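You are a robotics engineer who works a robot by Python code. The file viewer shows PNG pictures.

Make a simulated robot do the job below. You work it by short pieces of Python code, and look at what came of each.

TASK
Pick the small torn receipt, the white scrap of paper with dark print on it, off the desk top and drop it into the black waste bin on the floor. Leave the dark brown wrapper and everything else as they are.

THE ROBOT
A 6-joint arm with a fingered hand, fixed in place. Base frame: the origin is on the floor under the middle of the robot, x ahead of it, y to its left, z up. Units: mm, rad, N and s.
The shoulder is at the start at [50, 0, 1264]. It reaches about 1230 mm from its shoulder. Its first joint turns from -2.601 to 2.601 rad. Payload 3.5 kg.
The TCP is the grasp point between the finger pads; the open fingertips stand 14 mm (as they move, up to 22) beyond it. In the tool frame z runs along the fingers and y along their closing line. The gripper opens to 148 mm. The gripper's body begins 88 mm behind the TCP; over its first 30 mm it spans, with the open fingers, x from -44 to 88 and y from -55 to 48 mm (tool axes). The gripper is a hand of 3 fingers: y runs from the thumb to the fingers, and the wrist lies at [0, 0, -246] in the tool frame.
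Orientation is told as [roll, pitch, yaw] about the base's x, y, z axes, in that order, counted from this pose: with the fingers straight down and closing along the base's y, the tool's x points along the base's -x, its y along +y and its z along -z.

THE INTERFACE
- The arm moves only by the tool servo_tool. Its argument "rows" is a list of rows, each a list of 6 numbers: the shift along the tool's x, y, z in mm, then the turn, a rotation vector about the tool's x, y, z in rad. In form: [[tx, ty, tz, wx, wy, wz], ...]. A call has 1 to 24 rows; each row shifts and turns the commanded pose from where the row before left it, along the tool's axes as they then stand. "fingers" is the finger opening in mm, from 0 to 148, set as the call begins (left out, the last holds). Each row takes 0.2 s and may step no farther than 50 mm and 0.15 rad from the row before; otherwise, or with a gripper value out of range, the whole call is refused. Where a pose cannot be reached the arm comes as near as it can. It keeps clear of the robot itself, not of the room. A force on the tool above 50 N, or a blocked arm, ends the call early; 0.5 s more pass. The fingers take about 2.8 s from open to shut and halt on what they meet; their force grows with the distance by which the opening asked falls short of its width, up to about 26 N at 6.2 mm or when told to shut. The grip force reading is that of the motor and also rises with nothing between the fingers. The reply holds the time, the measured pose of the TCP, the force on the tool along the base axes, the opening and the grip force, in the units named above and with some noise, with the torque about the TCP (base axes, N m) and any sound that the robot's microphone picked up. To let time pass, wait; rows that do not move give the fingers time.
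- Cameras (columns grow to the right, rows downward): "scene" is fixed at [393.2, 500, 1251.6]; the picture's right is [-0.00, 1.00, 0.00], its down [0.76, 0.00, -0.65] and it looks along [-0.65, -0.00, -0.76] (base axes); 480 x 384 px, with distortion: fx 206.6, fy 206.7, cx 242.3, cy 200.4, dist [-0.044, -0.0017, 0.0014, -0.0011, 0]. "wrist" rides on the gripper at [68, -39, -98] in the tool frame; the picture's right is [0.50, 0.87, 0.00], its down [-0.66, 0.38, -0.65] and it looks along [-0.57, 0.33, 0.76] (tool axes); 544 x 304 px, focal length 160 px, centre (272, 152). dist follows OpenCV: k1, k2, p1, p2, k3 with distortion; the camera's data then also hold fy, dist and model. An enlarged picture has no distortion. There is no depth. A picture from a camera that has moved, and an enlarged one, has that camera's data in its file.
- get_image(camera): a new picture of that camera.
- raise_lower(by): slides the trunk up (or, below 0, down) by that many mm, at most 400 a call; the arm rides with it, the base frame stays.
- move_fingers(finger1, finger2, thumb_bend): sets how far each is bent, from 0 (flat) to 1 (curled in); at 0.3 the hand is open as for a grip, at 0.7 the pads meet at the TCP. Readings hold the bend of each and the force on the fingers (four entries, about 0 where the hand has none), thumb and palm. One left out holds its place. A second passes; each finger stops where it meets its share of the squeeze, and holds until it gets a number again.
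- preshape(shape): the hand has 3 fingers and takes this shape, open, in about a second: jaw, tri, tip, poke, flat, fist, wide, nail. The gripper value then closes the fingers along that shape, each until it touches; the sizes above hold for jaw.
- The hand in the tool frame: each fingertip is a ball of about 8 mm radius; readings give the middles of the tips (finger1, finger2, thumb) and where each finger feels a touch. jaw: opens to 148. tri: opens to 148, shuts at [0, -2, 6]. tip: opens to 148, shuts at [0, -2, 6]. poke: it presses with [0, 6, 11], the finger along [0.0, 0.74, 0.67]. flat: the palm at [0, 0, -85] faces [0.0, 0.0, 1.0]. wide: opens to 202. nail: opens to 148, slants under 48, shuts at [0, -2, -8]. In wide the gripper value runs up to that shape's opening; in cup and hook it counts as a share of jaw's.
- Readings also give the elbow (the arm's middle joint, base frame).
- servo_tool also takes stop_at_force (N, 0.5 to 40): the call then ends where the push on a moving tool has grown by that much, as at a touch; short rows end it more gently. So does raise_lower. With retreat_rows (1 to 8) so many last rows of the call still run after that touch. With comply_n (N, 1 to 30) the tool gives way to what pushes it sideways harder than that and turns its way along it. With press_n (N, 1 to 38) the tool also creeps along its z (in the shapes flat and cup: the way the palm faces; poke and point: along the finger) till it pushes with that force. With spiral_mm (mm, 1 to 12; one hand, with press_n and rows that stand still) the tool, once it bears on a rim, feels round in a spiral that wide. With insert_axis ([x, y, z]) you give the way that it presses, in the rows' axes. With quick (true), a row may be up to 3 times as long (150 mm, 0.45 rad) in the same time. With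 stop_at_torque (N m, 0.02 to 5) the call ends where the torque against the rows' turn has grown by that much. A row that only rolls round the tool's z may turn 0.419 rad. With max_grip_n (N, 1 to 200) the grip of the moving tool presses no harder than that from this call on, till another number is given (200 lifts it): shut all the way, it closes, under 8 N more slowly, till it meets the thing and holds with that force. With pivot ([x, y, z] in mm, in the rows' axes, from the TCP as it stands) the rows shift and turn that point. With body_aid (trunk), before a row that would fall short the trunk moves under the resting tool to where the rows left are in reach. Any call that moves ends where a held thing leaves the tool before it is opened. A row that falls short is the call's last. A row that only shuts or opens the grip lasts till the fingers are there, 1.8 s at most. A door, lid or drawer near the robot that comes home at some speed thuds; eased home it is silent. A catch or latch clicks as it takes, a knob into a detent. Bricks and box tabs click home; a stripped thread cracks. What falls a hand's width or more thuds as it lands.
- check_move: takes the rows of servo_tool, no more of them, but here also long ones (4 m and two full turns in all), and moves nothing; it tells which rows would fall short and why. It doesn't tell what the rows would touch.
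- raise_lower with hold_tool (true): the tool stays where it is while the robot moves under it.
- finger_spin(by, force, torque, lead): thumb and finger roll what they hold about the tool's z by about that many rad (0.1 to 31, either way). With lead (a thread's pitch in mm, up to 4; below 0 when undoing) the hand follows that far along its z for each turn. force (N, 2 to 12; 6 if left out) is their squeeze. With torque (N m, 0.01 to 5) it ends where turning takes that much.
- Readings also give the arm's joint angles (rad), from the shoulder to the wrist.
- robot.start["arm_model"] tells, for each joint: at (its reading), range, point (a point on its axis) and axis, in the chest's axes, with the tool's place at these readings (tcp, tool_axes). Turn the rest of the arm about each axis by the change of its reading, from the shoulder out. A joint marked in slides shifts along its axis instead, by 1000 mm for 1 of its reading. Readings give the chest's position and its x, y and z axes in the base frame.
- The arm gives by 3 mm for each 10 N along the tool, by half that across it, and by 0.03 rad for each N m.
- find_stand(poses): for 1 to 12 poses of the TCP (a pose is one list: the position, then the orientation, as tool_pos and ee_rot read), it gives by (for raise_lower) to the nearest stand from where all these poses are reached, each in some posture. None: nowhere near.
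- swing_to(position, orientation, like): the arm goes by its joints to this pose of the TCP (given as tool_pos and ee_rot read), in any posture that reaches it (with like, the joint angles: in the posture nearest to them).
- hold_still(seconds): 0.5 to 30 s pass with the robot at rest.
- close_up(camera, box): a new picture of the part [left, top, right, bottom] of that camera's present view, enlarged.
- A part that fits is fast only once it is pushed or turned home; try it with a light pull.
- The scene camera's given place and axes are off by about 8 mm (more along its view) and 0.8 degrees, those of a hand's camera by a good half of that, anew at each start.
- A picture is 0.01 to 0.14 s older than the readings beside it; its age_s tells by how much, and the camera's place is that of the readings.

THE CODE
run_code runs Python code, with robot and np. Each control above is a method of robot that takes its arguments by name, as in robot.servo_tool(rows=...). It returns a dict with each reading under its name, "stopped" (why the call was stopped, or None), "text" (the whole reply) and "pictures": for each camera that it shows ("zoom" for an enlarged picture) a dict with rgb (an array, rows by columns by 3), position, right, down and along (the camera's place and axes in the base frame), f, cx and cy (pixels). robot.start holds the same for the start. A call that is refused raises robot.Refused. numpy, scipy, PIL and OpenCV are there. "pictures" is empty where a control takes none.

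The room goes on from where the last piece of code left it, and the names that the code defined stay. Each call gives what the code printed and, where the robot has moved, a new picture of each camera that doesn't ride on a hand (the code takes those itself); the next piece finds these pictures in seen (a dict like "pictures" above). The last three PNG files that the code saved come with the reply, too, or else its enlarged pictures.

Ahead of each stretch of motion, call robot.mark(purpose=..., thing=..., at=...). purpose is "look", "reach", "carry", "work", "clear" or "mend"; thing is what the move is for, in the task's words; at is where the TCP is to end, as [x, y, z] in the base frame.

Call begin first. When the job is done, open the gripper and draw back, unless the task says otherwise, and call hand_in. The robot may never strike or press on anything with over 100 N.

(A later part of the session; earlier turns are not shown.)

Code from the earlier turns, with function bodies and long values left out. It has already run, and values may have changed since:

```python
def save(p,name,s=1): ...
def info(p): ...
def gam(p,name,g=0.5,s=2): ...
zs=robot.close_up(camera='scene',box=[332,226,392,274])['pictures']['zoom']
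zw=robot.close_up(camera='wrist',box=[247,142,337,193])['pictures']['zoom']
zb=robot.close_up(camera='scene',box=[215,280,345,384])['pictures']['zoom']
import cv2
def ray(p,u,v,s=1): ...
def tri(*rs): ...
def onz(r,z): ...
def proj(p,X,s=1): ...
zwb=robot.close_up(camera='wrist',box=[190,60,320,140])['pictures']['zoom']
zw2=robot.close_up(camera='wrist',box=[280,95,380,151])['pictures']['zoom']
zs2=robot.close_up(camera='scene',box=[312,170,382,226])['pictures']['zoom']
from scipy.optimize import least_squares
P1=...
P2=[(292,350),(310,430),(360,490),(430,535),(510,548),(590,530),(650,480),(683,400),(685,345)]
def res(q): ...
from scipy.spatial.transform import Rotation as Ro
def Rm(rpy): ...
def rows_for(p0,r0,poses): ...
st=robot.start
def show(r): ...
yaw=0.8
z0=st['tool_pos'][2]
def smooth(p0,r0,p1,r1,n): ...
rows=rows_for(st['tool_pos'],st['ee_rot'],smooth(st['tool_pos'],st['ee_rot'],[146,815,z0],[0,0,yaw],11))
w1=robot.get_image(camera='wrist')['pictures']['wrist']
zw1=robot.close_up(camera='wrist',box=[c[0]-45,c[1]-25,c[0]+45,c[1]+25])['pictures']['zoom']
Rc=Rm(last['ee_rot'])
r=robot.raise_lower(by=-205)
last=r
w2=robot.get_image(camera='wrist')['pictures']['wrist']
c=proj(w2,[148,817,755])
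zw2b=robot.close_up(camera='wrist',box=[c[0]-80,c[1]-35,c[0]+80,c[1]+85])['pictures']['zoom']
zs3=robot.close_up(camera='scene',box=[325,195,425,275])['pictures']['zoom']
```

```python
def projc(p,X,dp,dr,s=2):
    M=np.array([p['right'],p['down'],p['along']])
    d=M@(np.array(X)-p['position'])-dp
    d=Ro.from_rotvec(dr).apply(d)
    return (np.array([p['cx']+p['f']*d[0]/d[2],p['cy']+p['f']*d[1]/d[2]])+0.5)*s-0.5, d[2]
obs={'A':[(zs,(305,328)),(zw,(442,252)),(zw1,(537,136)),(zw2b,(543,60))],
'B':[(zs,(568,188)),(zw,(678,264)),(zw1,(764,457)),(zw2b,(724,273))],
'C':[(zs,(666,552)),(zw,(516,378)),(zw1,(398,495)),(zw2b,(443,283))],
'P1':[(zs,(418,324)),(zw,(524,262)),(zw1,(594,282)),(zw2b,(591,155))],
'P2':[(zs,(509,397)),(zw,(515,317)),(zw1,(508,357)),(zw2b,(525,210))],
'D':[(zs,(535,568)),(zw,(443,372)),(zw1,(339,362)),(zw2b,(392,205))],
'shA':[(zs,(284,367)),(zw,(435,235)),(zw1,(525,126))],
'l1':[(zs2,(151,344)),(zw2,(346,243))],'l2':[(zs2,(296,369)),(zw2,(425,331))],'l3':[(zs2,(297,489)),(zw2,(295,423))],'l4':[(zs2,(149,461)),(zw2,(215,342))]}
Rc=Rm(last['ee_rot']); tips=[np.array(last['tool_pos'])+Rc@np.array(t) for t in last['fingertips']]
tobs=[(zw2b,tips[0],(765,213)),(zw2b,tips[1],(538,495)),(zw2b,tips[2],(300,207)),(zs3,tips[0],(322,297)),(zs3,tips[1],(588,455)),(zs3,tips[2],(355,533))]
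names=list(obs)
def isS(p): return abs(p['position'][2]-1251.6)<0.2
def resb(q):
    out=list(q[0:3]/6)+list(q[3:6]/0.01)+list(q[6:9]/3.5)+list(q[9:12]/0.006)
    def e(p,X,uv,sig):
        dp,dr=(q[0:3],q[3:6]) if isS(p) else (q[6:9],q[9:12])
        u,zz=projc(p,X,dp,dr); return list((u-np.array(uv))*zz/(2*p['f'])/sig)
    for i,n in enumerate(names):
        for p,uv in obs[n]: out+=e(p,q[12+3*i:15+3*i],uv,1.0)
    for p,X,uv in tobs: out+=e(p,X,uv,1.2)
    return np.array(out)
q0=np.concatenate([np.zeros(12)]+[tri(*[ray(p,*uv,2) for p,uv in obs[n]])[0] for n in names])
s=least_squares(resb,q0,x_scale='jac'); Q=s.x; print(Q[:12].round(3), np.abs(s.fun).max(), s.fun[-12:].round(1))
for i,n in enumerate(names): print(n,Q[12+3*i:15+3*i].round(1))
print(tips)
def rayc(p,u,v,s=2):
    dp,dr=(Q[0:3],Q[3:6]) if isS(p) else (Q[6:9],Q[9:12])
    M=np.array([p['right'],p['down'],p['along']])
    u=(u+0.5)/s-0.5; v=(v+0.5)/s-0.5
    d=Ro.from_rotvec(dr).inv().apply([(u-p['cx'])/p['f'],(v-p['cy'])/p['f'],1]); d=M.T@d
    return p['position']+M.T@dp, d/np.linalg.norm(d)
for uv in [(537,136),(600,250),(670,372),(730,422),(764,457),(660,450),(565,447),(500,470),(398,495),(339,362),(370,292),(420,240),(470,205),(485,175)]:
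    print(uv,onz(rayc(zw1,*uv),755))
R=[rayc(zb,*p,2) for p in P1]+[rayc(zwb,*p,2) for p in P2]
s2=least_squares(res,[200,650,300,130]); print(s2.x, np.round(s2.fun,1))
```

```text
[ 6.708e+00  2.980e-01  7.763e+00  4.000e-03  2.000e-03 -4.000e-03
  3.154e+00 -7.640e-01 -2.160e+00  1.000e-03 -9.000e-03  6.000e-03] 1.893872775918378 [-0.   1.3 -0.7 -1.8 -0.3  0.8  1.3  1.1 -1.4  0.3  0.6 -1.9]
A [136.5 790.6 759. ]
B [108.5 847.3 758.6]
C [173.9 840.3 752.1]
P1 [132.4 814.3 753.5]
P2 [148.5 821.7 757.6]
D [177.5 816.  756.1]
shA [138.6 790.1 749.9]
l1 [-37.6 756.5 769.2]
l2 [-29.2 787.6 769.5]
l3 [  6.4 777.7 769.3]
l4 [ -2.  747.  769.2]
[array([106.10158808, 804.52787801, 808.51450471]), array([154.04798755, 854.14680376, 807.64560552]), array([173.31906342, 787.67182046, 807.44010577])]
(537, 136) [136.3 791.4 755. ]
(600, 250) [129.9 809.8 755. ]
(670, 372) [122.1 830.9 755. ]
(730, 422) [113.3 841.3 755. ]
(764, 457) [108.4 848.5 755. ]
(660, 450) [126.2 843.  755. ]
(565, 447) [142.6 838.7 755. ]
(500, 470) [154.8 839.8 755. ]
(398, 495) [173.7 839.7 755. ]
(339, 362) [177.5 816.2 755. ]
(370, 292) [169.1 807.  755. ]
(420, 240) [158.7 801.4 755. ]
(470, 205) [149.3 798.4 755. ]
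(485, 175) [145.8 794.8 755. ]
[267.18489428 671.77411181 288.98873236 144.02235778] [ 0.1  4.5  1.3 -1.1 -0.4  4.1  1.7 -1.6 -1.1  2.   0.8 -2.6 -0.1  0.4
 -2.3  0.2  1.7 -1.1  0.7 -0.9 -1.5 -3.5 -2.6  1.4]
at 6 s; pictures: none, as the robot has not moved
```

```python
robot.mark(purpose='reach',thing='small torn receipt',at=[146,820,763])
p0=last['tool_pos']; r0=last['ee_rot']
rows=rows_for(p0,r0,smooth(p0,r0,[146,820,778],[0,0,0.804],4))
r=robot.servo_tool(rows=rows); show(r); last=r
w3=robot.get_image(camera='wrist')['pictures']['wrist']
zw3=robot.close_up(camera='wrist',box=[190,95,350,200])['pictures']['zoom']; gam(zw3,'b.png',0.55)
```

```text
{'stopped': None, 'time': 5.8, 'tool_pos': [144.4, 815.5, 813.3], 'ee_rot': [-0.001, 0.001, 0.804], 'wrist_force': [-1.2, 0.9, -0.1], 'wrist_torque': [0.02, 0.02, 0.03], 'grip_width': 64.6, 'grip_force': 0.0, 'shape': 'jaw', 'bend': [0.53, 0.53, 0.52], 'finger forces': [0.0, 0.0, 0.0, 0.0, 0.0, 0.0], 'fingertips': [[34.4, 19.9, 4.7], [-34.6, 19.8, 5.5], [-0.1, -40.2, 5.8]], 'joint angles': [-1.456, 0.0, 0.202, 0.178, -0.002, -1.573, -0.92], 'elbow': [132.5, 713.8, 1062.4], 'out of reach, approached as far as the arm can': "row 1 (row 1: the arm can't take that pose from this posture; short by 5.0 mm and 0.0 rad)", "joints allow a turn about the tool's z of": [3.84, -2.094], 'trunk travel left (down, up)': [-574.0, 396.0], 'chest position': [-0.3, 0.2, 1059.5]}
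at 6 s; pictures: scene, b.png
```

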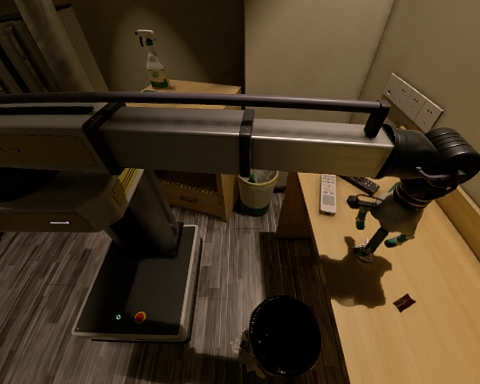

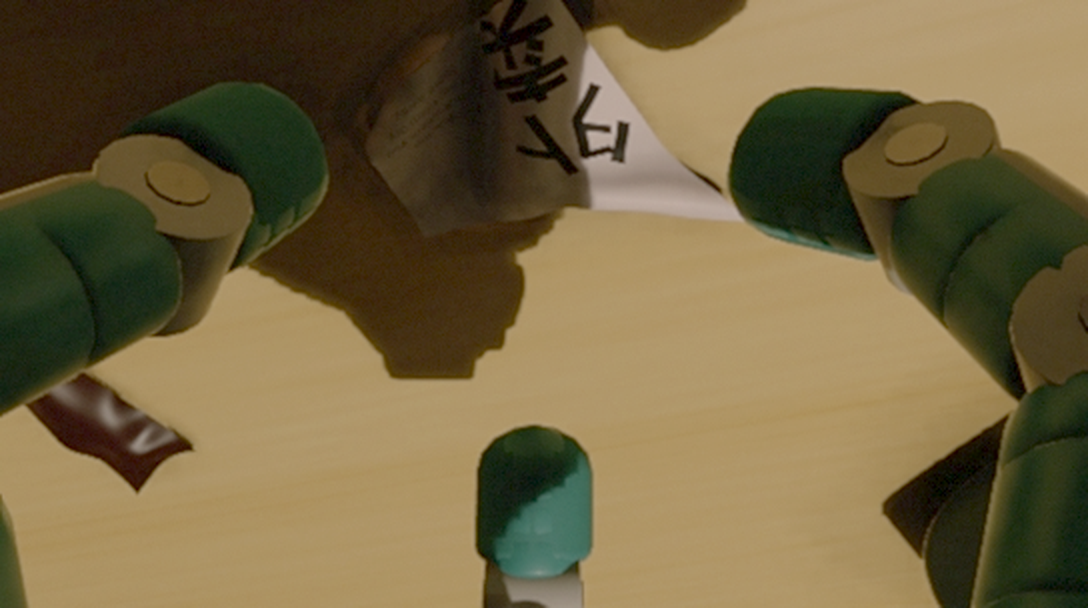

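```python
p0=last['tool_pos']; r0=last['ee_rot']
rows=rows_for(p0,[0,0,r0[2]],smooth(p0,[0,0,r0[2]],[146,820,p0[2]],[0,0,r0[2]],2))
t=robot.check_move(rows=rows)['text']; print(t)
if t.startswith('every'):
    r=robot.servo_tool(rows=rows); show(r)
    r=robot.raise_lower(by=-56,stop_at_force=2.5); show(r); last=r
    w3=robot.get_image(camera='wrist')['pictures']['wrist']
    zw3=robot.close_up(camera='wrist',box=[190,95,350,200])['pictures']['zoom']; gam(zw3,'b.png',0.55)
    zs4=robot.close_up(camera='scene',box=[327,222,397,278])['pictures']['zoom']; gam(zs4,'c.png',0.55)
```

```text
every row is in reach
fingertips at the last pose, as now bent (base frame): [[109.0, 809.0, 809.0], [156.0, 858.0, 809.0], [175.0, 792.0, 808.0]]
{'stopped': None, 'time': 6.5, 'tool_pos': [146.3, 820.5, 813.6], 'ee_rot': [-0.001, 0.003, 0.804], 'wrist_force': [0.4, 1.3, 0.9], 'wrist_torque': [0.02, 0.02, 0.02], 'grip_width': 64.6, 'grip_force': 0.0, 'shape': 'jaw', 'bend': [0.53, 0.53, 0.52], 'finger forces': [0.0, 0.0, 0.1, 0.1, 0.0, 0.0], 'fingertips': [[34.4, 19.9, 4.7], [-34.6, 19.8, 5.5], [-0.1, -40.2, 5.8]], 'joint angles': [-1.454, 0.0, 0.204, 0.182, -0.002, -1.573, -0.92], 'elbow': [134.3, 722.8, 1060.4], "joints allow a turn about the tool's z of": [3.84, -2.094], 'trunk travel left (down, up)': [-574.0, 396.0], 'chest position': [-0.3, 0.3, 1059.5]}
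{'stopped': 'the force on the tool changed by as much as was asked; the commanded pose is now the measured one', 'time': 10.2, 'tool_pos': [145.2, 819.4, 765.0], 'ee_rot': [0.0, 0.001, 0.804], 'wrist_force': [-0.6, -0.1, 5.7], 'wrist_torque': [0.1, 0.12, -0.03], 'grip_width': 64.9, 'grip_force': 0.0, 'shape': 'jaw', 'bend': [0.53, 0.53, 0.52], 'finger forces': [2.8, 3.3, 0.0, 0.0, 0.0, 0.0], 'fingertips': [[34.4, 19.9, 4.7], [-34.6, 20.5, 6.2], [-0.1, -40.2, 5.8]], 'touch': [[35.0, 18.8, 15.3], [-34.7, 18.9, 14.8], None], 'joint angles': [-1.454, 0.0, 0.204, 0.182, 0.0, -1.571, -0.92], 'elbow': [135.8, 719.0, 1011.5], 'trunk travel left (down, up)': [-526.0, 444.0], 'chest position': [0.2, 0.2, 1010.0]}
at 10 s; pictures: scene, b.png, c.png
```

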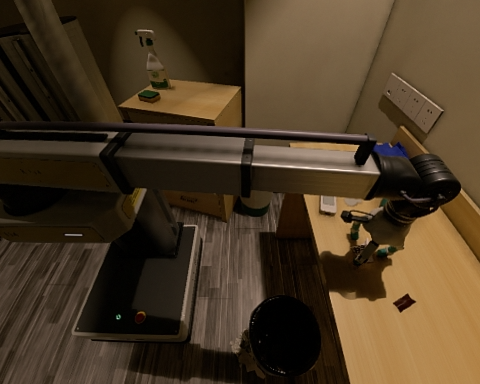

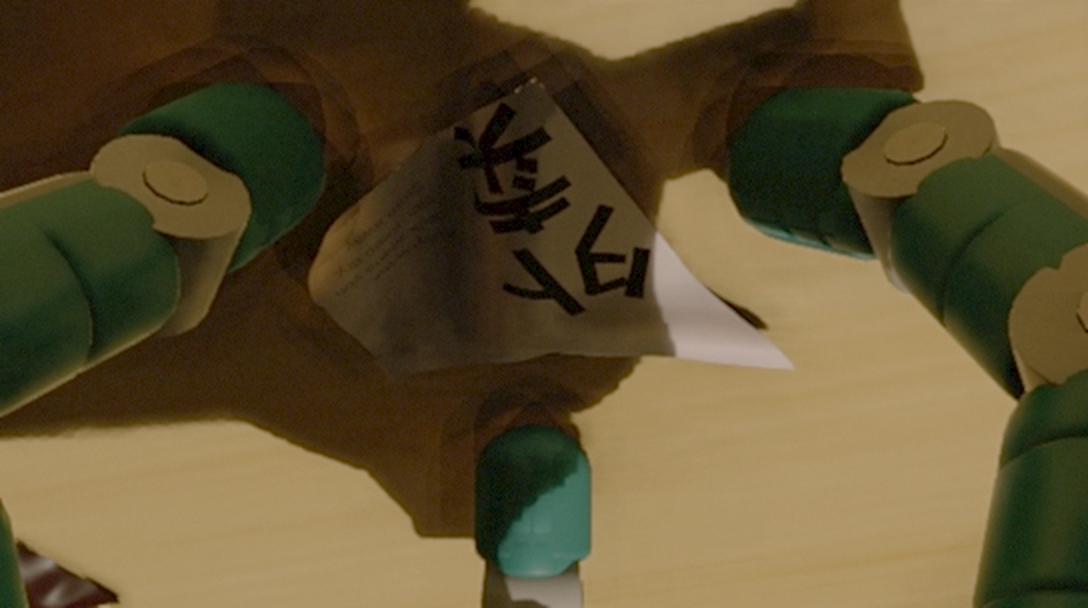

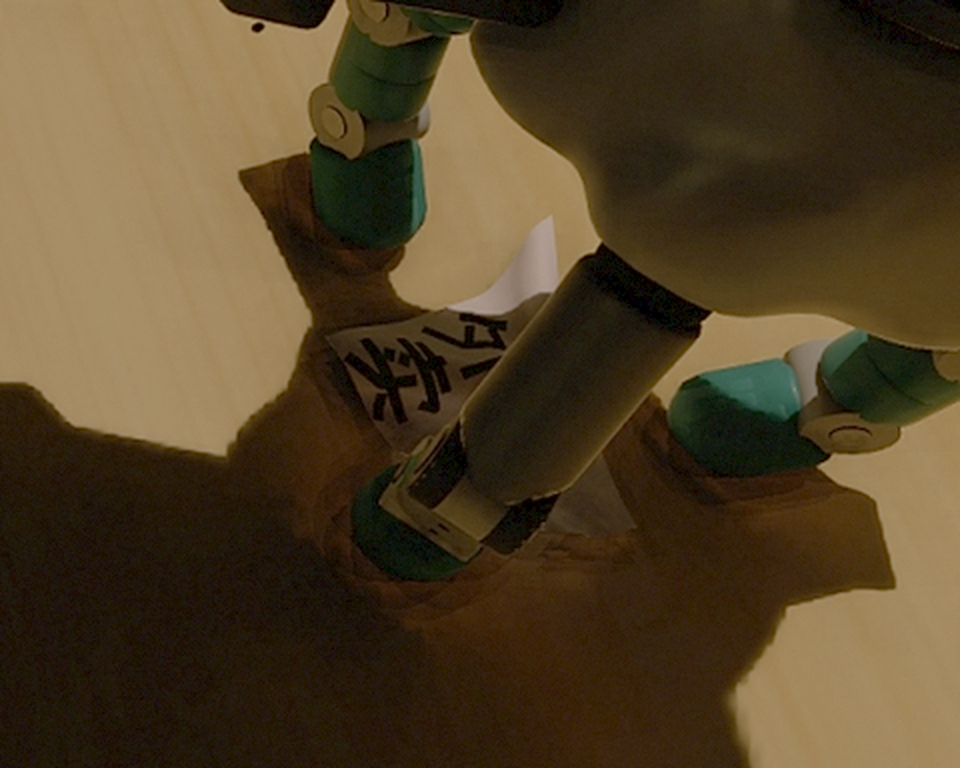

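```python
robot.mark(purpose='reach',thing='small torn receipt',at=[145.5,819.5,765])
r=robot.servo_tool(rows=[[0,0,0,0,0,0]]*4,fingers=0,max_grip_n=8); show(r); last=r
zw4=robot.close_up(camera='wrist',box=[190,95,350,200])['pictures']['zoom']; gam(zw4,'b.png',0.55)
zs5=robot.close_up(camera='scene',box=[327,222,397,278])['pictures']['zoom']; gam(zs5,'c.png',0.55)
```

```text
{'stopped': None, 'time': 12.5, 'tool_pos': [146.5, 819.3, 764.2], 'ee_rot': [-0.003, -0.002, 0.803], 'wrist_force': [0.6, 1.3, 10.4], 'mean force': [-0.8, 0.79, 7.39], 'wrist_torque': [0.12, -0.09, 0.01], 'grip_width': 23.0, 'grip_force': 0.1, 'shape': 'jaw', 'bend': [0.62, 0.61, 0.66], 'finger forces': [0.3, 5.3, 0.0, 0.0, 3.6, 0.1], 'fingertips': [[20.0, 12.1, 5.8], [-21.0, 14.1, 6.5], [0.5, -14.7, 6.1]], 'touch': [[19.8, 7.9, 15.3], [-20.7, 11.5, 15.1], [0.6, -15.1, 14.9]], 'joint angles': [-1.454, 0.0, 0.204, 0.182, -0.002, -1.571, -0.92], 'elbow': [135.8, 719.0, 1011.5], "joints allow a turn about the tool's z of": [3.84, -2.094], 'trunk travel left (down, up)': [-526.0, 444.0], 'chest position': [0.2, -0.1, 1010.0]}
at 13 s; pictures: scene, b.png, c.png
```

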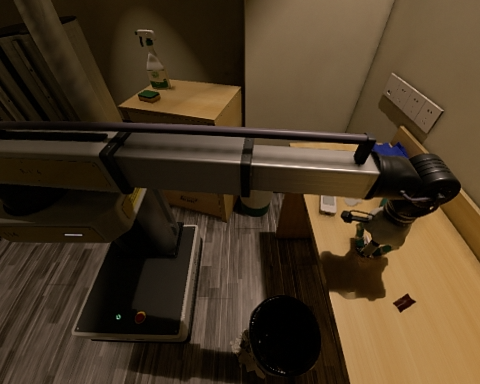

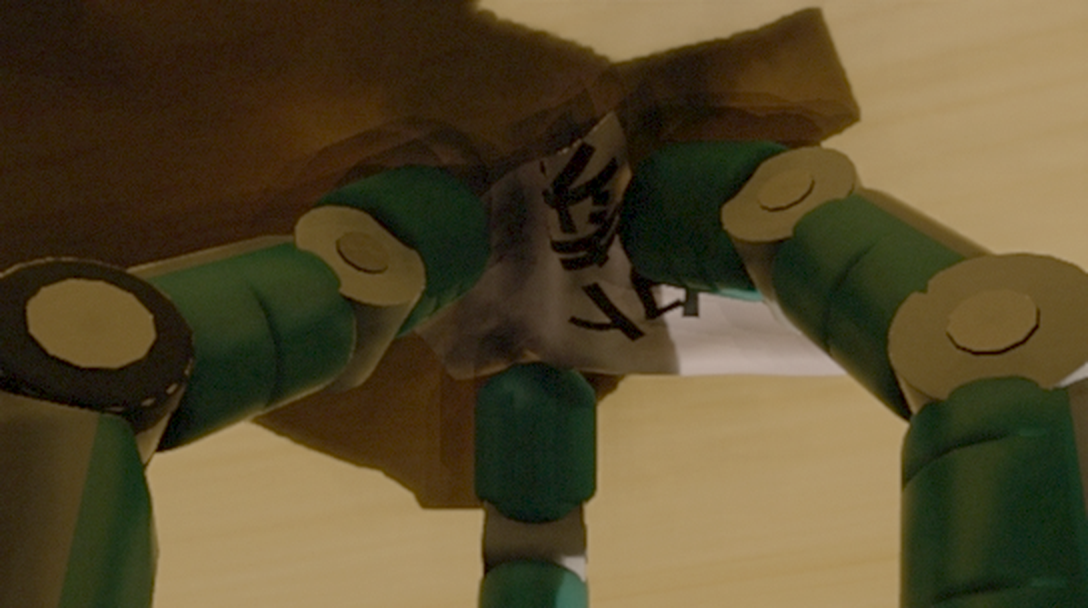

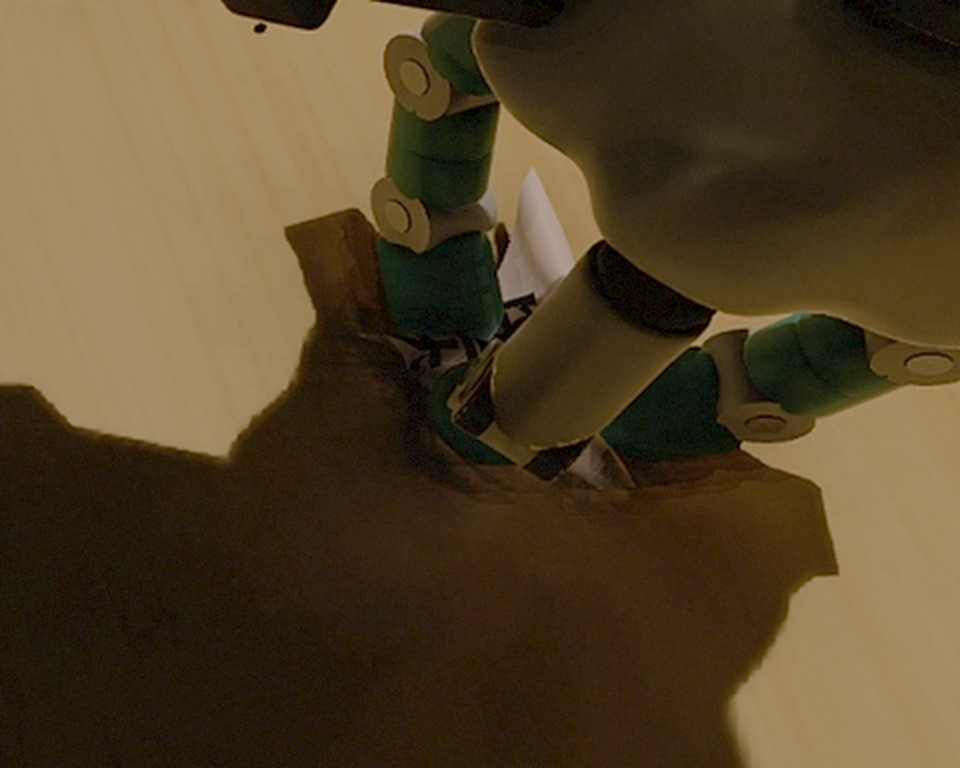

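```python
r=robot.get_image(camera='wrist'); print(r['text'])
zw4=robot.close_up(camera='wrist',box=[210,110,330,190])['pictures']['zoom']; gam(zw4,'b.png',0.55)
zs5=robot.close_up(camera='scene',box=[327,222,397,278])['pictures']['zoom']; gam(zs5,'c.png',0.55)
```

```text
taken
at 14 s; pictures: b.png, c.png
```

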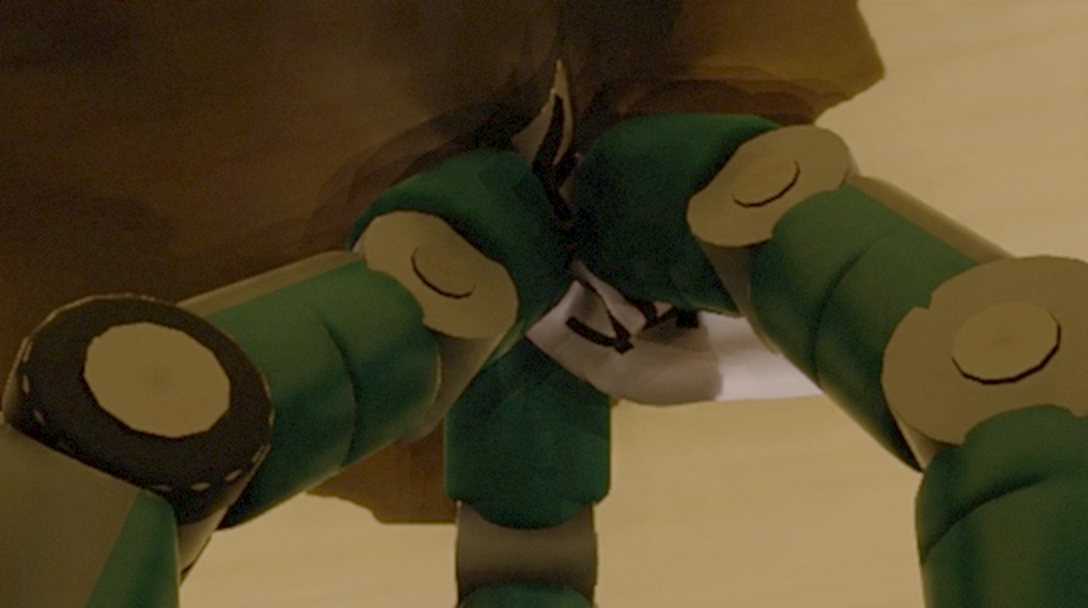

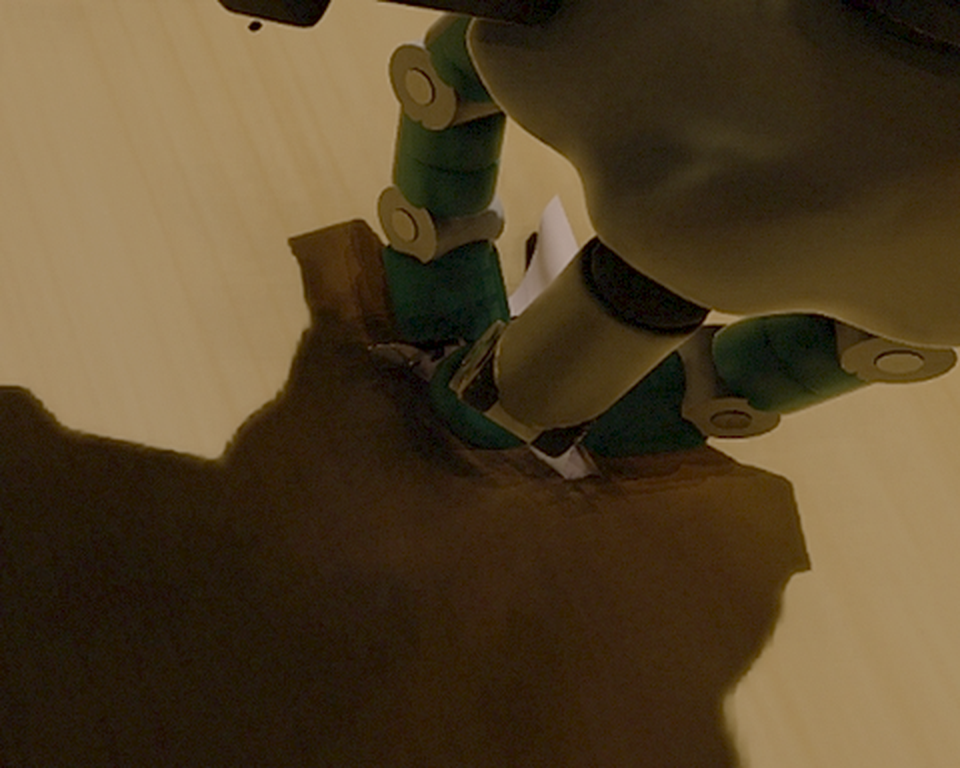

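```python
robot.mark(purpose='carry',thing='small torn receipt',at=[146,819,830])
r=robot.raise_lower(by=65); show(r); last=r
w5=robot.get_image(camera='wrist')['pictures']['wrist']; gam(w5,'a.png',0.7)
zw5=robot.close_up(camera='wrist',box=[210,110,330,190])['pictures']['zoom']; gam(zw5,'b.png',0.55)
zs6=robot.close_up(camera='scene',box=[335,205,425,277])['pictures']['zoom']; gam(zs6,'c.png',0.55)
```

```text
{'stopped': None, 'time': 14.9, 'tool_pos': [146.7, 819.6, 829.1], 'ee_rot': [-0.001, 0.001, 0.804], 'wrist_force': [1.0, -0.2, 0.0], 'wrist_torque': [-0.01, -0.01, 0.0], 'grip_width': 0.1, 'grip_force': 8.4, 'shape': 'jaw', 'bend': [0.67, 0.67, 0.7], 'finger forces': [0.0, 0.0, 0.1, 0.0, 0.1, 0.0], 'fingertips': [[10.7, 6.4, 5.7], [-11.0, 6.3, 6.8], [-0.5, -2.0, 6.5]], 'joint angles': [-1.454, 0.0, 0.204, 0.182, -0.002, -1.573, -0.92], 'elbow': [131.0, 720.3, 1073.3], 'trunk travel left (down, up)': [-591.0, 379.0], 'chest position': [-0.6, 0.7, 1074.1]}
at 15 s; pictures: scene, a.png, b.png, c.png
```

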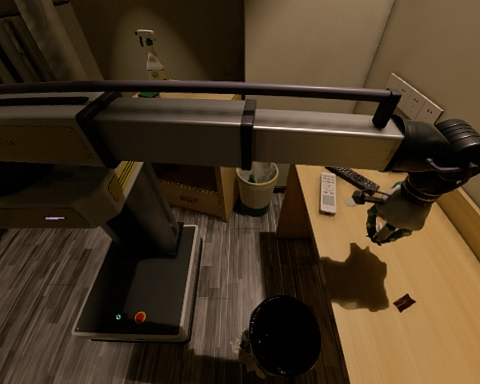

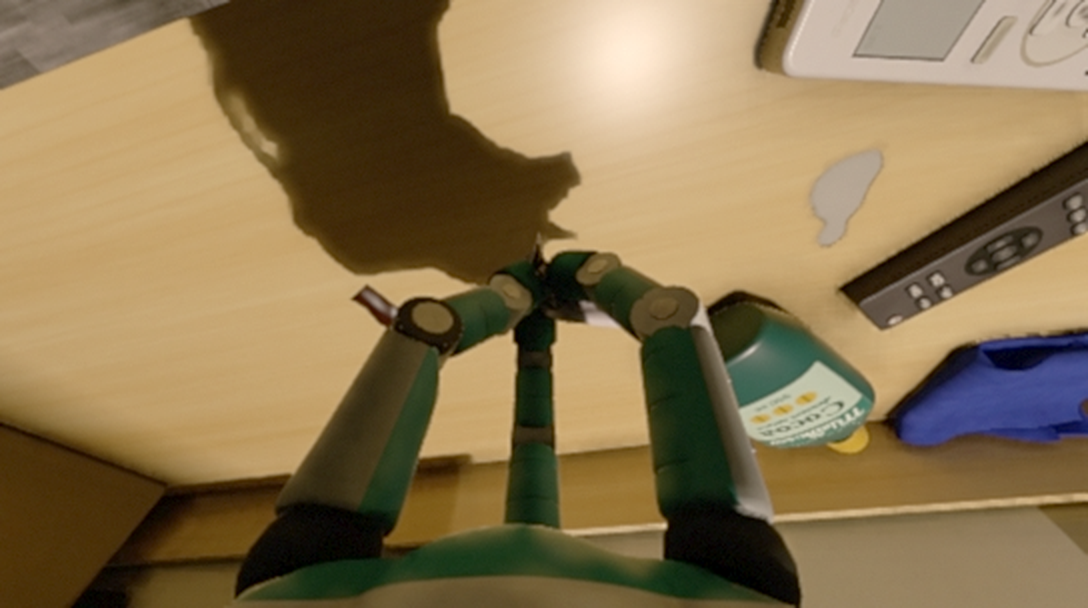

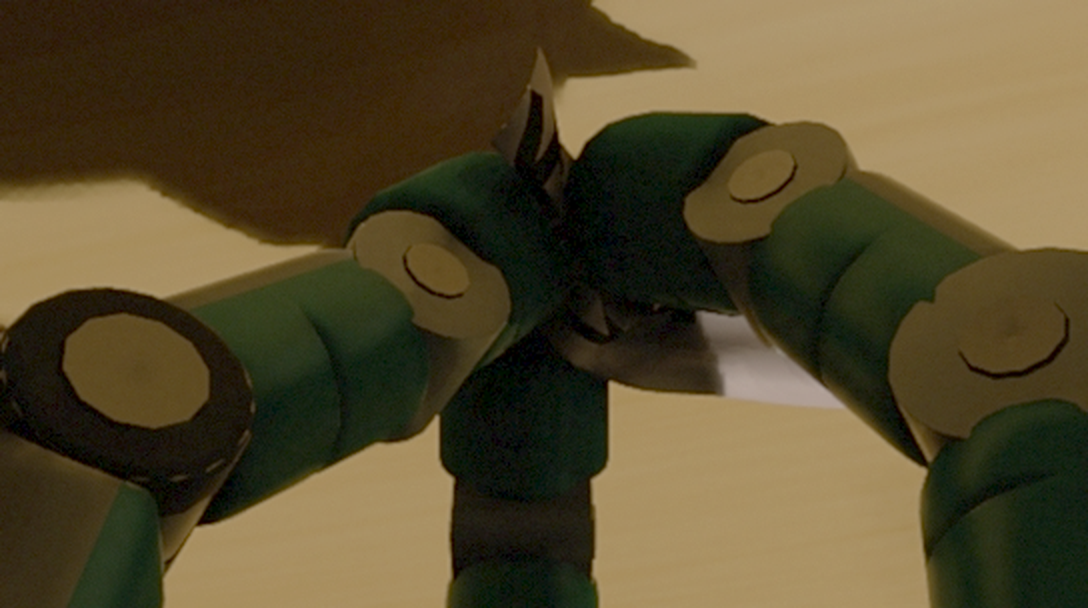

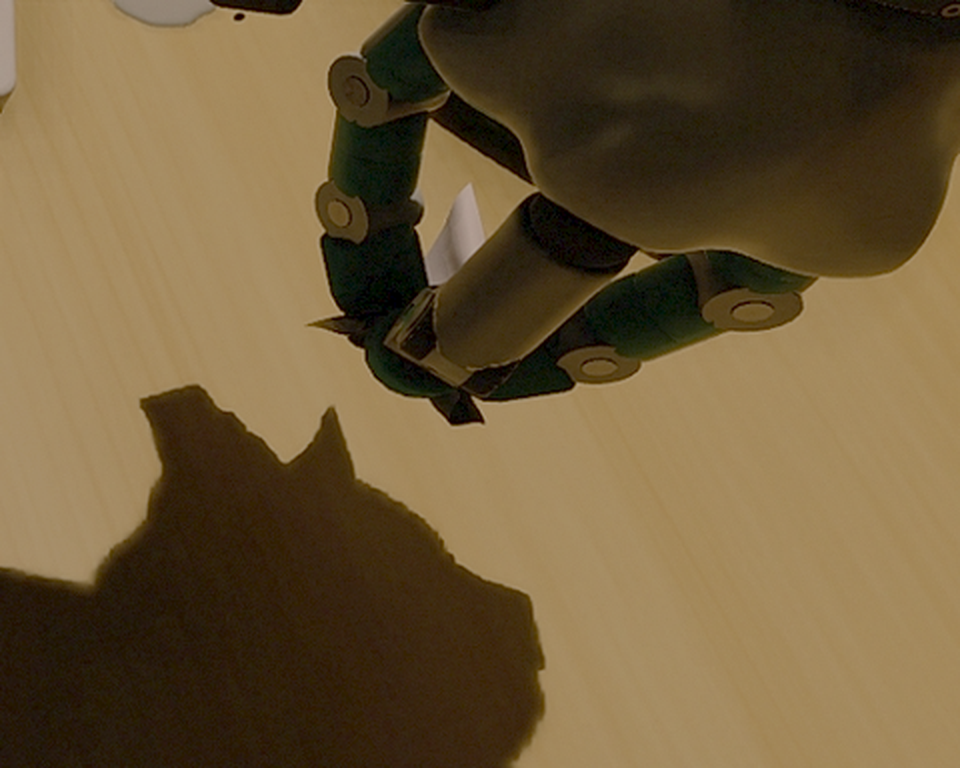

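```python
for uv in [(781,0),(867,300),(958,600)]: print('edge',onz(rayc(zb,*uv),750))
print('edge w', onz(rayc(zwb,1060,2),750), onz(rayc(zwb,635,606),750))
zs7=robot.close_up(camera='scene',box=[330,90,480,250])['pictures']['zoom']; gam(zs7,'c.png',0.5); print(info(zs7))
W=np.array(last['tool_pos'])+[0,0,246]
print(projc(zs7,W,Q[0:3],Q[3:6]))
for d in (40,60,80): print(d,projc(zs7,W+[0,d,0],Q[0:3],Q[3:6]))
p0=last['tool_pos']
print(robot.check_move(rows=rows_for(p0,[0,0,0.804],[([265,612,p0[2]],[0,0,0.804])]))['text'])
```

```text
edge [216.8 704.1 750. ]
edge [307.5 706.5 750. ]
edge [378.8 709.9 750. ]
edge w [-143.2  702.1  750. ] [ 88.8 702.7 750. ]
{'position': array([ 393.2,  500. , 1251.6]), 'right': array([-0.0032,  1.    ,  0.    ]), 'down': array([ 0.7602,  0.0024, -0.6497]), 'along': array([-0.6497, -0.0021, -0.7602]), 'f': 449.7, 'cx': -144.2, 'cy': 267.8, 'age_s': 0.088}
(array([702.78179145, 300.00056923]), np.float64(284.98328811182205))
40 (array([829.63948207, 299.65634445]), np.float64(284.82537824803))
60 (array([893.12109033, 299.48408889]), np.float64(284.746423316134))
80 (array([956.63791291, 299.31173777]), np.float64(284.6674683842379))
every row is in reach
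fingertips at the last pose, as now bent (base frame): [[252.0, 609.0, 824.0], [268.0, 624.0, 823.0], [266.0, 611.0, 824.0]]
at 15 s; pictures: scene, c.png
```

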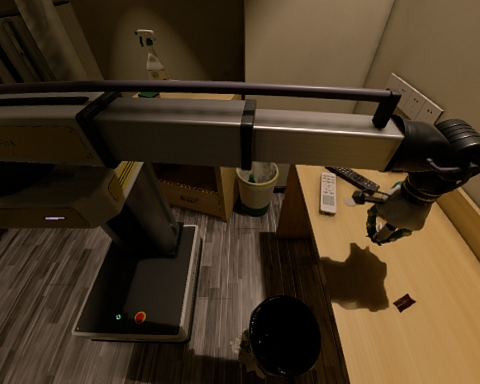

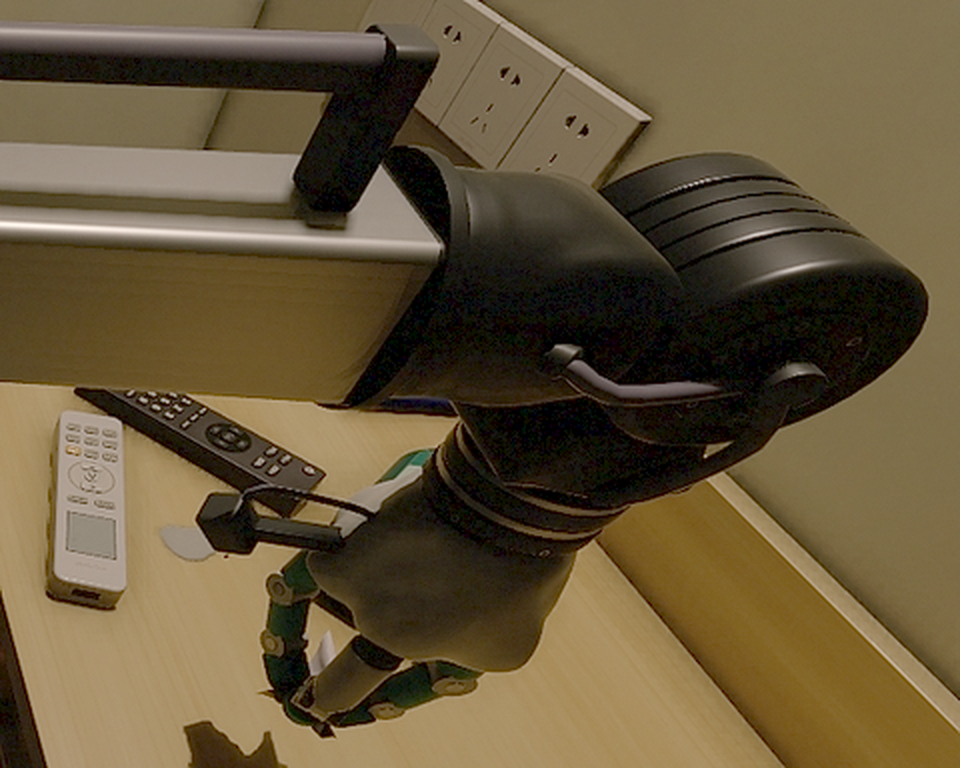

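```python
robot.mark(purpose='carry',thing='small torn receipt to the black waste bin',at=[266,620,305])
p0=last['tool_pos']
rows=rows_for(p0,[0,0,0.804],smooth(p0,[0,0,0.804],[266,620,p0[2]],[0,0,0.804],9))
r=robot.servo_tool(rows=rows); show(r); last=r
w6=robot.get_image(camera='wrist')['pictures']['wrist']; gam(w6,'a.png',0.5)
c=proj(w6,[267,672,289]); print(c)
zw6=robot.close_up(camera='wrist',box=[c[0]-80,max(0,c[1]-50),c[0]+80,c[1]+50])['pictures']['zoom']; gam(zw6,'b.png',0.4)
```

```text
{'stopped': None, 'time': 17.1, 'tool_pos': [267.3, 619.4, 829.9], 'ee_rot': [0.001, -0.001, 0.804], 'wrist_force': [0.6, 0.2, -0.2], 'wrist_torque': [-0.01, 0.03, -0.02], 'grip_width': 0.1, 'grip_force': 8.0, 'shape': 'jaw', 'bend': [0.67, 0.67, 0.7], 'finger forces': [0.1, 0.1, 0.0, 0.0, 0.1, 0.0], 'fingertips': [[10.7, 6.4, 5.7], [-11.0, 6.3, 6.8], [-0.5, -2.0, 6.5]], 'joint angles': [-1.234, 0.0, 0.119, 0.098, 0.0, -1.573, -1.141], 'elbow': [235.9, 526.5, 1074.4], "joints allow a turn about the tool's z of": [4.014, -1.745], 'trunk travel left (down, up)': [-591.0, 379.0], 'chest position': [0.3, 0.1, 1075.5]}
[275.16559964  62.55849409]
at 17 s; pictures: scene, a.png, b.png
```

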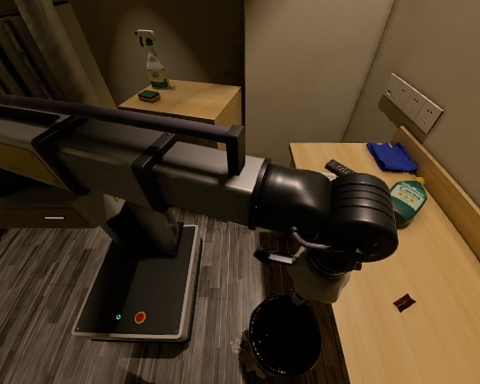

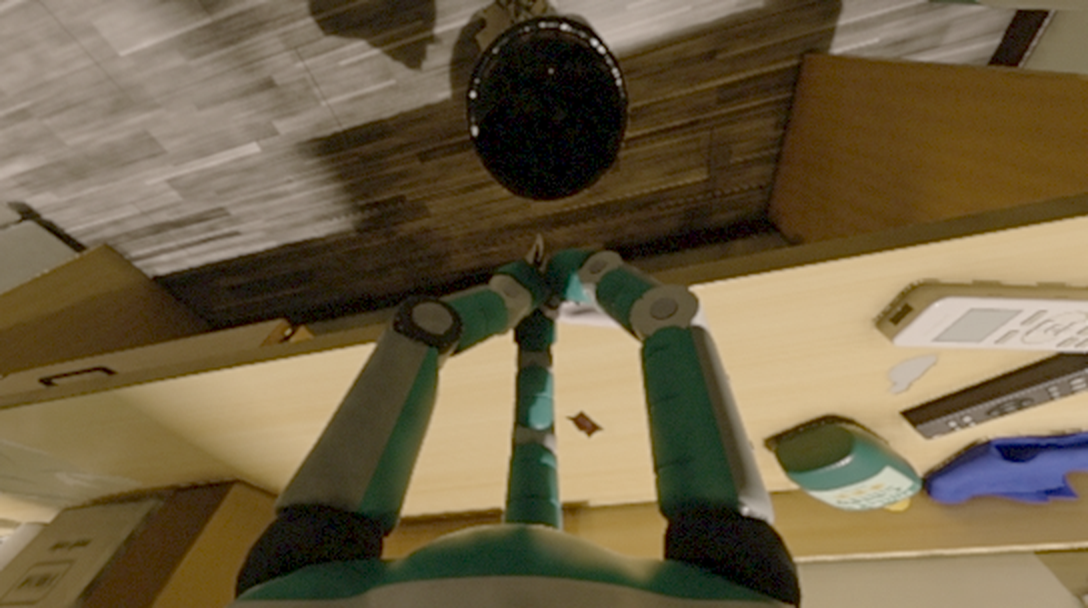

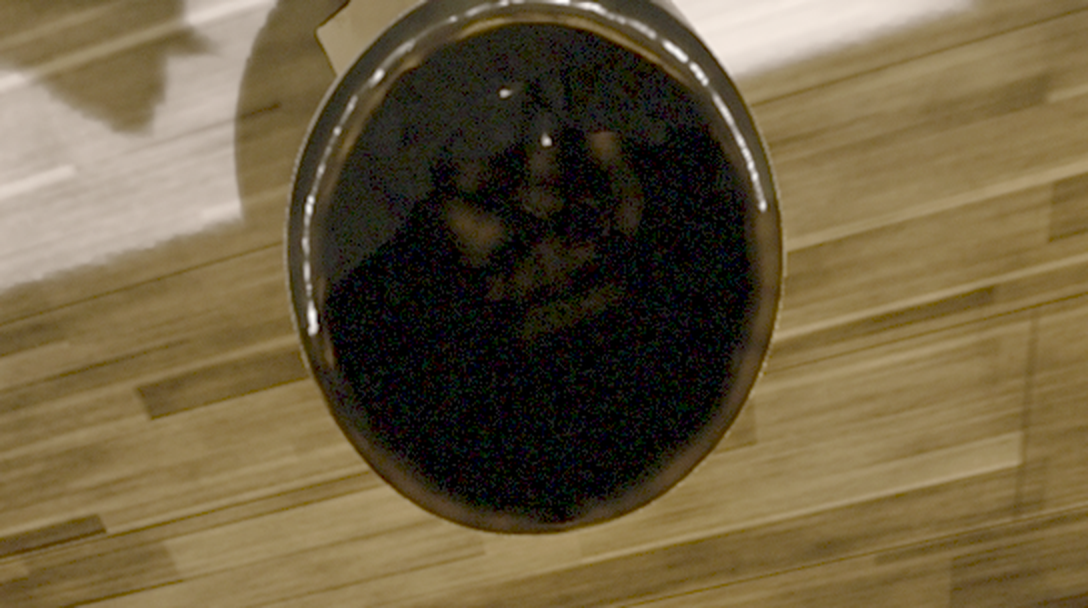

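```python
P3=[(286,245),(300,345),(350,445),(440,515),(540,535),(640,505),(730,430),(778,330),(787,260),(765,150),(700,35),(340,75),(300,165)]
R=[rayc(zb,*p,2) for p in P1]+[rayc(zwb,*p,2) for p in P2]+[rayc(zw6,*p,2) for p in P3]
s2=least_squares(res,[200,650,300,130]); print(s2.x, np.round(s2.fun,1))
for uv in [(0,410),(380,340),(700,284),(1086,215)]: print(onz(rayc(w6,*uv),750))
zs8=robot.close_up(camera='scene',box=[230,160,430,320])['pictures']['zoom']; gam(zs8,'c.png',0.5)
W=np.array(last['tool_pos'])+[0,0,246]
im=cv2.imread('c.png')
for z in (W[2],W[2]-140):
    a=projc(zs8,[180,705,z],Q[0:3],Q[3:6])[0]; b=projc(zs8,[330,705,z],Q[0:3],Q[3:6])[0]
    cv2.line(im,tuple(int(x) for x in a),tuple(int(x) for x in b),(0,0,255),1)
cv2.imwrite('c.png',im)
```

```text
[266.18593529 670.74308587 288.4881149  144.19305709] [-0.9  4.2  1.7 -0.1  0.9  5.5  2.9 -0.7 -0.7  1.8  0.2 -3.8 -1.6 -1.2
 -3.7 -0.5  1.8 -0.4  2.   0.6 -0.  -2.4 -2.3  1.3 -0.  -1.5 -1.5 -3.1
 -3.6 -4.5  0.1  2.5  2.5  0.1  2.9  1.7 -0.2]
[854.9 701.8 750. ]
[419.  699.3 750. ]
[167.9 700.5 750. ]
[-55.  700.5 750. ]
at 17 s; pictures: c.png
```

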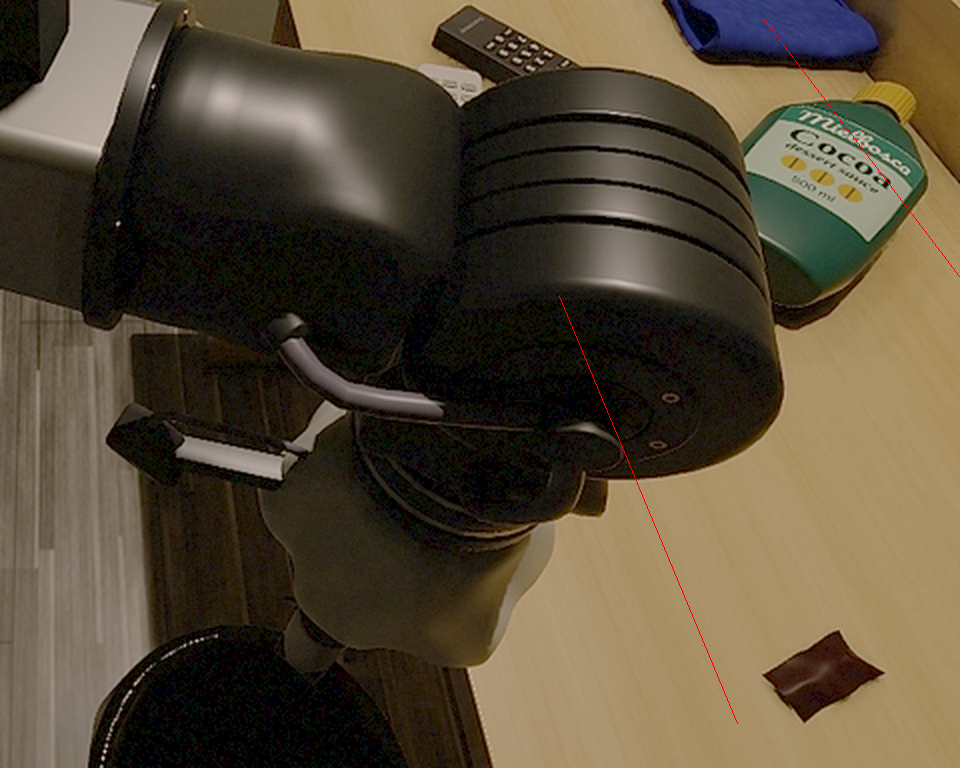

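```python
r=robot.raise_lower(by=-400); show(r); last=r
if r['stopped'] is None and abs(r['wrist_force'][2])<4:
    r=robot.raise_lower(by=300-r['tool_pos'][2]); show(r); last=r
w7=robot.get_image(camera='wrist')['pictures']['wrist']; gam(w7,'a.png',0.5)
zs9=robot.close_up(camera='scene',box=[215,280,345,384])['pictures']['zoom']; gam(zs9,'c.png',0.45)
```

```text
{'stopped': None, 'time': 22.0, 'tool_pos': [266.8, 620.3, 430.2], 'ee_rot': [-0.001, -0.001, 0.804], 'wrist_force': [0.2, -0.4, -0.6], 'wrist_torque': [-0.03, 0.0, -0.01], 'grip_width': 0.1, 'grip_force': 7.9, 'shape': 'jaw', 'bend': [0.67, 0.67, 0.7], 'finger forces': [0.1, 0.1, 0.1, 0.1, 0.1, 0.0], 'fingertips': [[10.7, 6.4, 5.7], [-11.0, 6.3, 6.8], [-0.5, -2.0, 6.5]], 'joint angles': [-1.236, 0.0, 0.119, 0.098, -0.002, -1.573, -1.14], 'elbow': [236.9, 527.5, 676.4], 'trunk travel left (down, up)': [-191.0, 779.0], 'chest position': [0.7, 0.8, 675.4]}
{'stopped': None, 'time': 24.0, 'tool_pos': [267.2, 619.7, 299.9], 'ee_rot': [-0.001, -0.001, 0.804], 'wrist_force': [0.4, 0.0, 0.0], 'wrist_torque': [0.0, 0.0, -0.02], 'grip_width': 0.1, 'grip_force': 8.0, 'shape': 'jaw', 'bend': [0.67, 0.67, 0.7], 'finger forces': [0.0, 0.0, 0.0, 0.0, 0.0, 0.0], 'fingertips': [[10.7, 6.4, 5.7], [-11.0, 6.3, 6.8], [-0.5, -2.0, 6.5]], 'joint angles': [-1.236, 0.0, 0.12, 0.098, -0.002, -1.573, -1.14], 'elbow': [231.4, 525.1, 545.5], 'trunk travel left (down, up)': [-60.0, 910.0], 'chest position': [0.4, 1.1, 544.5]}
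at 24 s; pictures: scene, a.png, c.png
```

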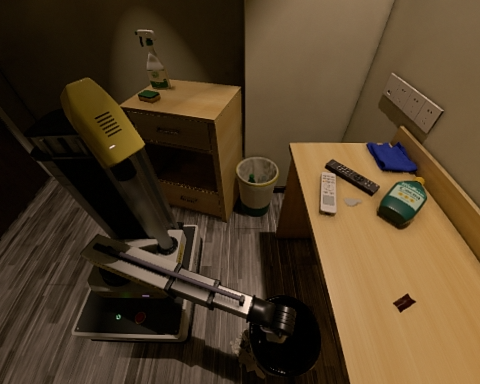

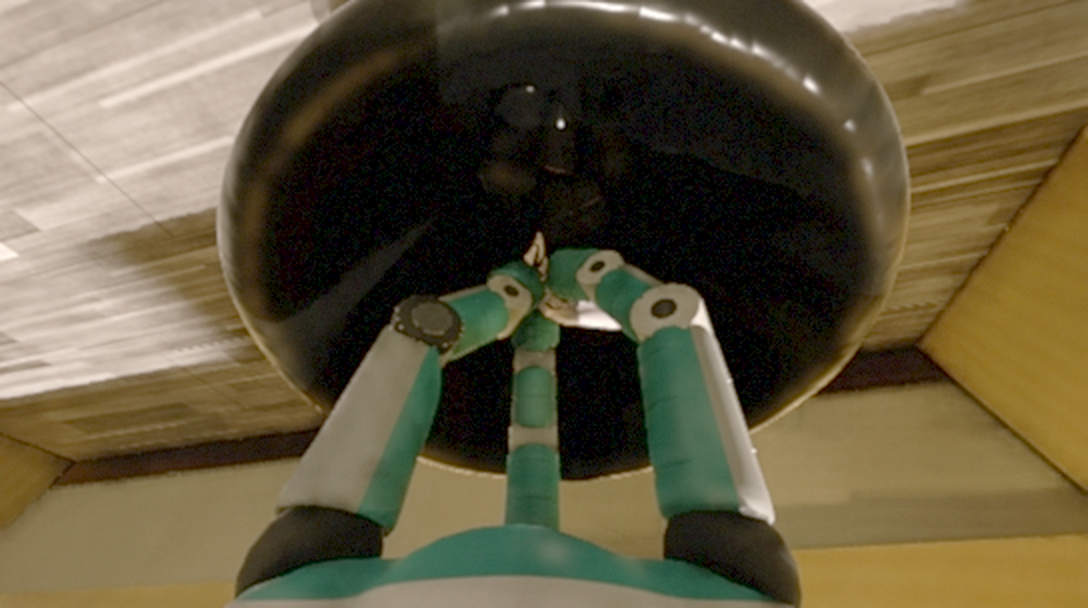

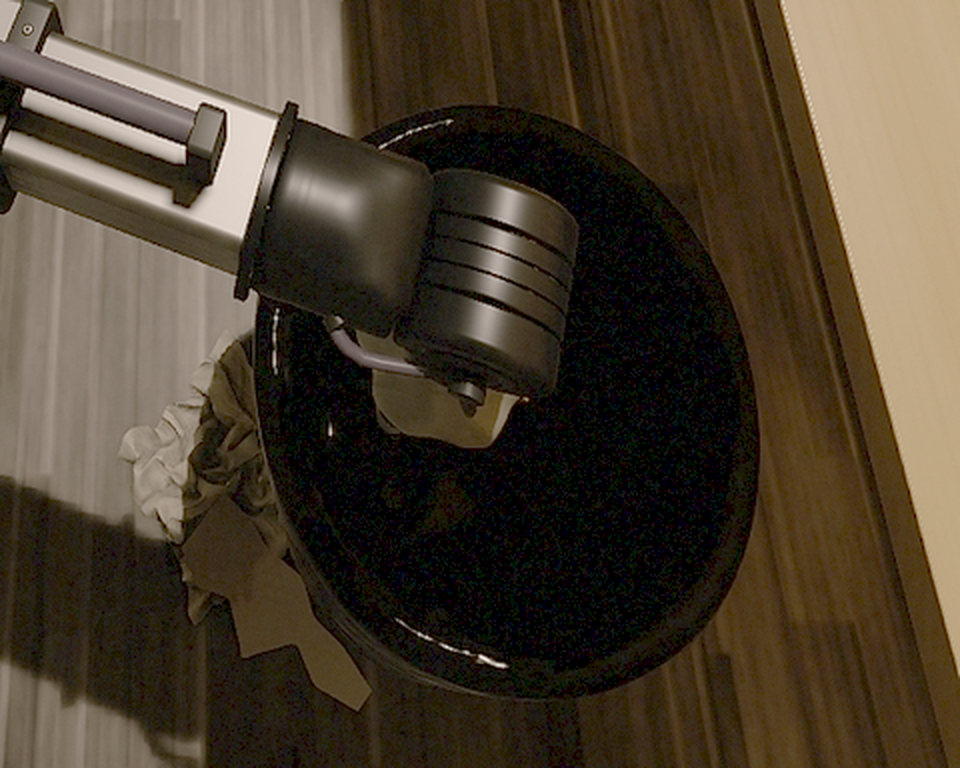

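```python
robot.mark(purpose='clear',thing='small torn receipt, dropped into the black waste bin',at=[267,620,300])
r=robot.servo_tool(rows=[[0,0,0,0,0,0]]*4,fingers=85); show(r); last=r
w8=robot.get_image(camera='wrist')['pictures']['wrist']; gam(w8,'a.png',0.5)
zw8=robot.close_up(camera='wrist',box=[192,30,352,130])['pictures']['zoom']; gam(zw8,'b.png',0.5)
```

```text
{'stopped': None, 'time': 25.5, 'tool_pos': [267.2, 619.7, 299.9], 'ee_rot': [-0.001, -0.001, 0.804], 'wrist_force': [0.2, -0.1, 0.4], 'mean force': [-0.16, 0.03, 0.12], 'wrist_torque': [0.03, 0.01, -0.01], 'grip_width': 84.7, 'grip_force': 0.0, 'shape': 'jaw', 'bend': [0.47, 0.47, 0.47], 'finger forces': [0.0, 0.0, 0.1, 0.0, 0.1, 0.0], 'fingertips': [[44.6, 24.9, 6.6], [-43.5, 25.3, 6.8], [0.9, -50.1, 5.8]], 'joint angles': [-1.236, 0.0, 0.12, 0.098, -0.002, -1.573, -1.14], 'elbow': [234.2, 526.4, 547.7], "joints allow a turn about the tool's z of": [4.014, -1.745], 'trunk travel left (down, up)': [-60.0, 910.0], 'chest position': [0.4, 1.1, 544.6]}
at 26 s; pictures: scene, a.png, b.png
```

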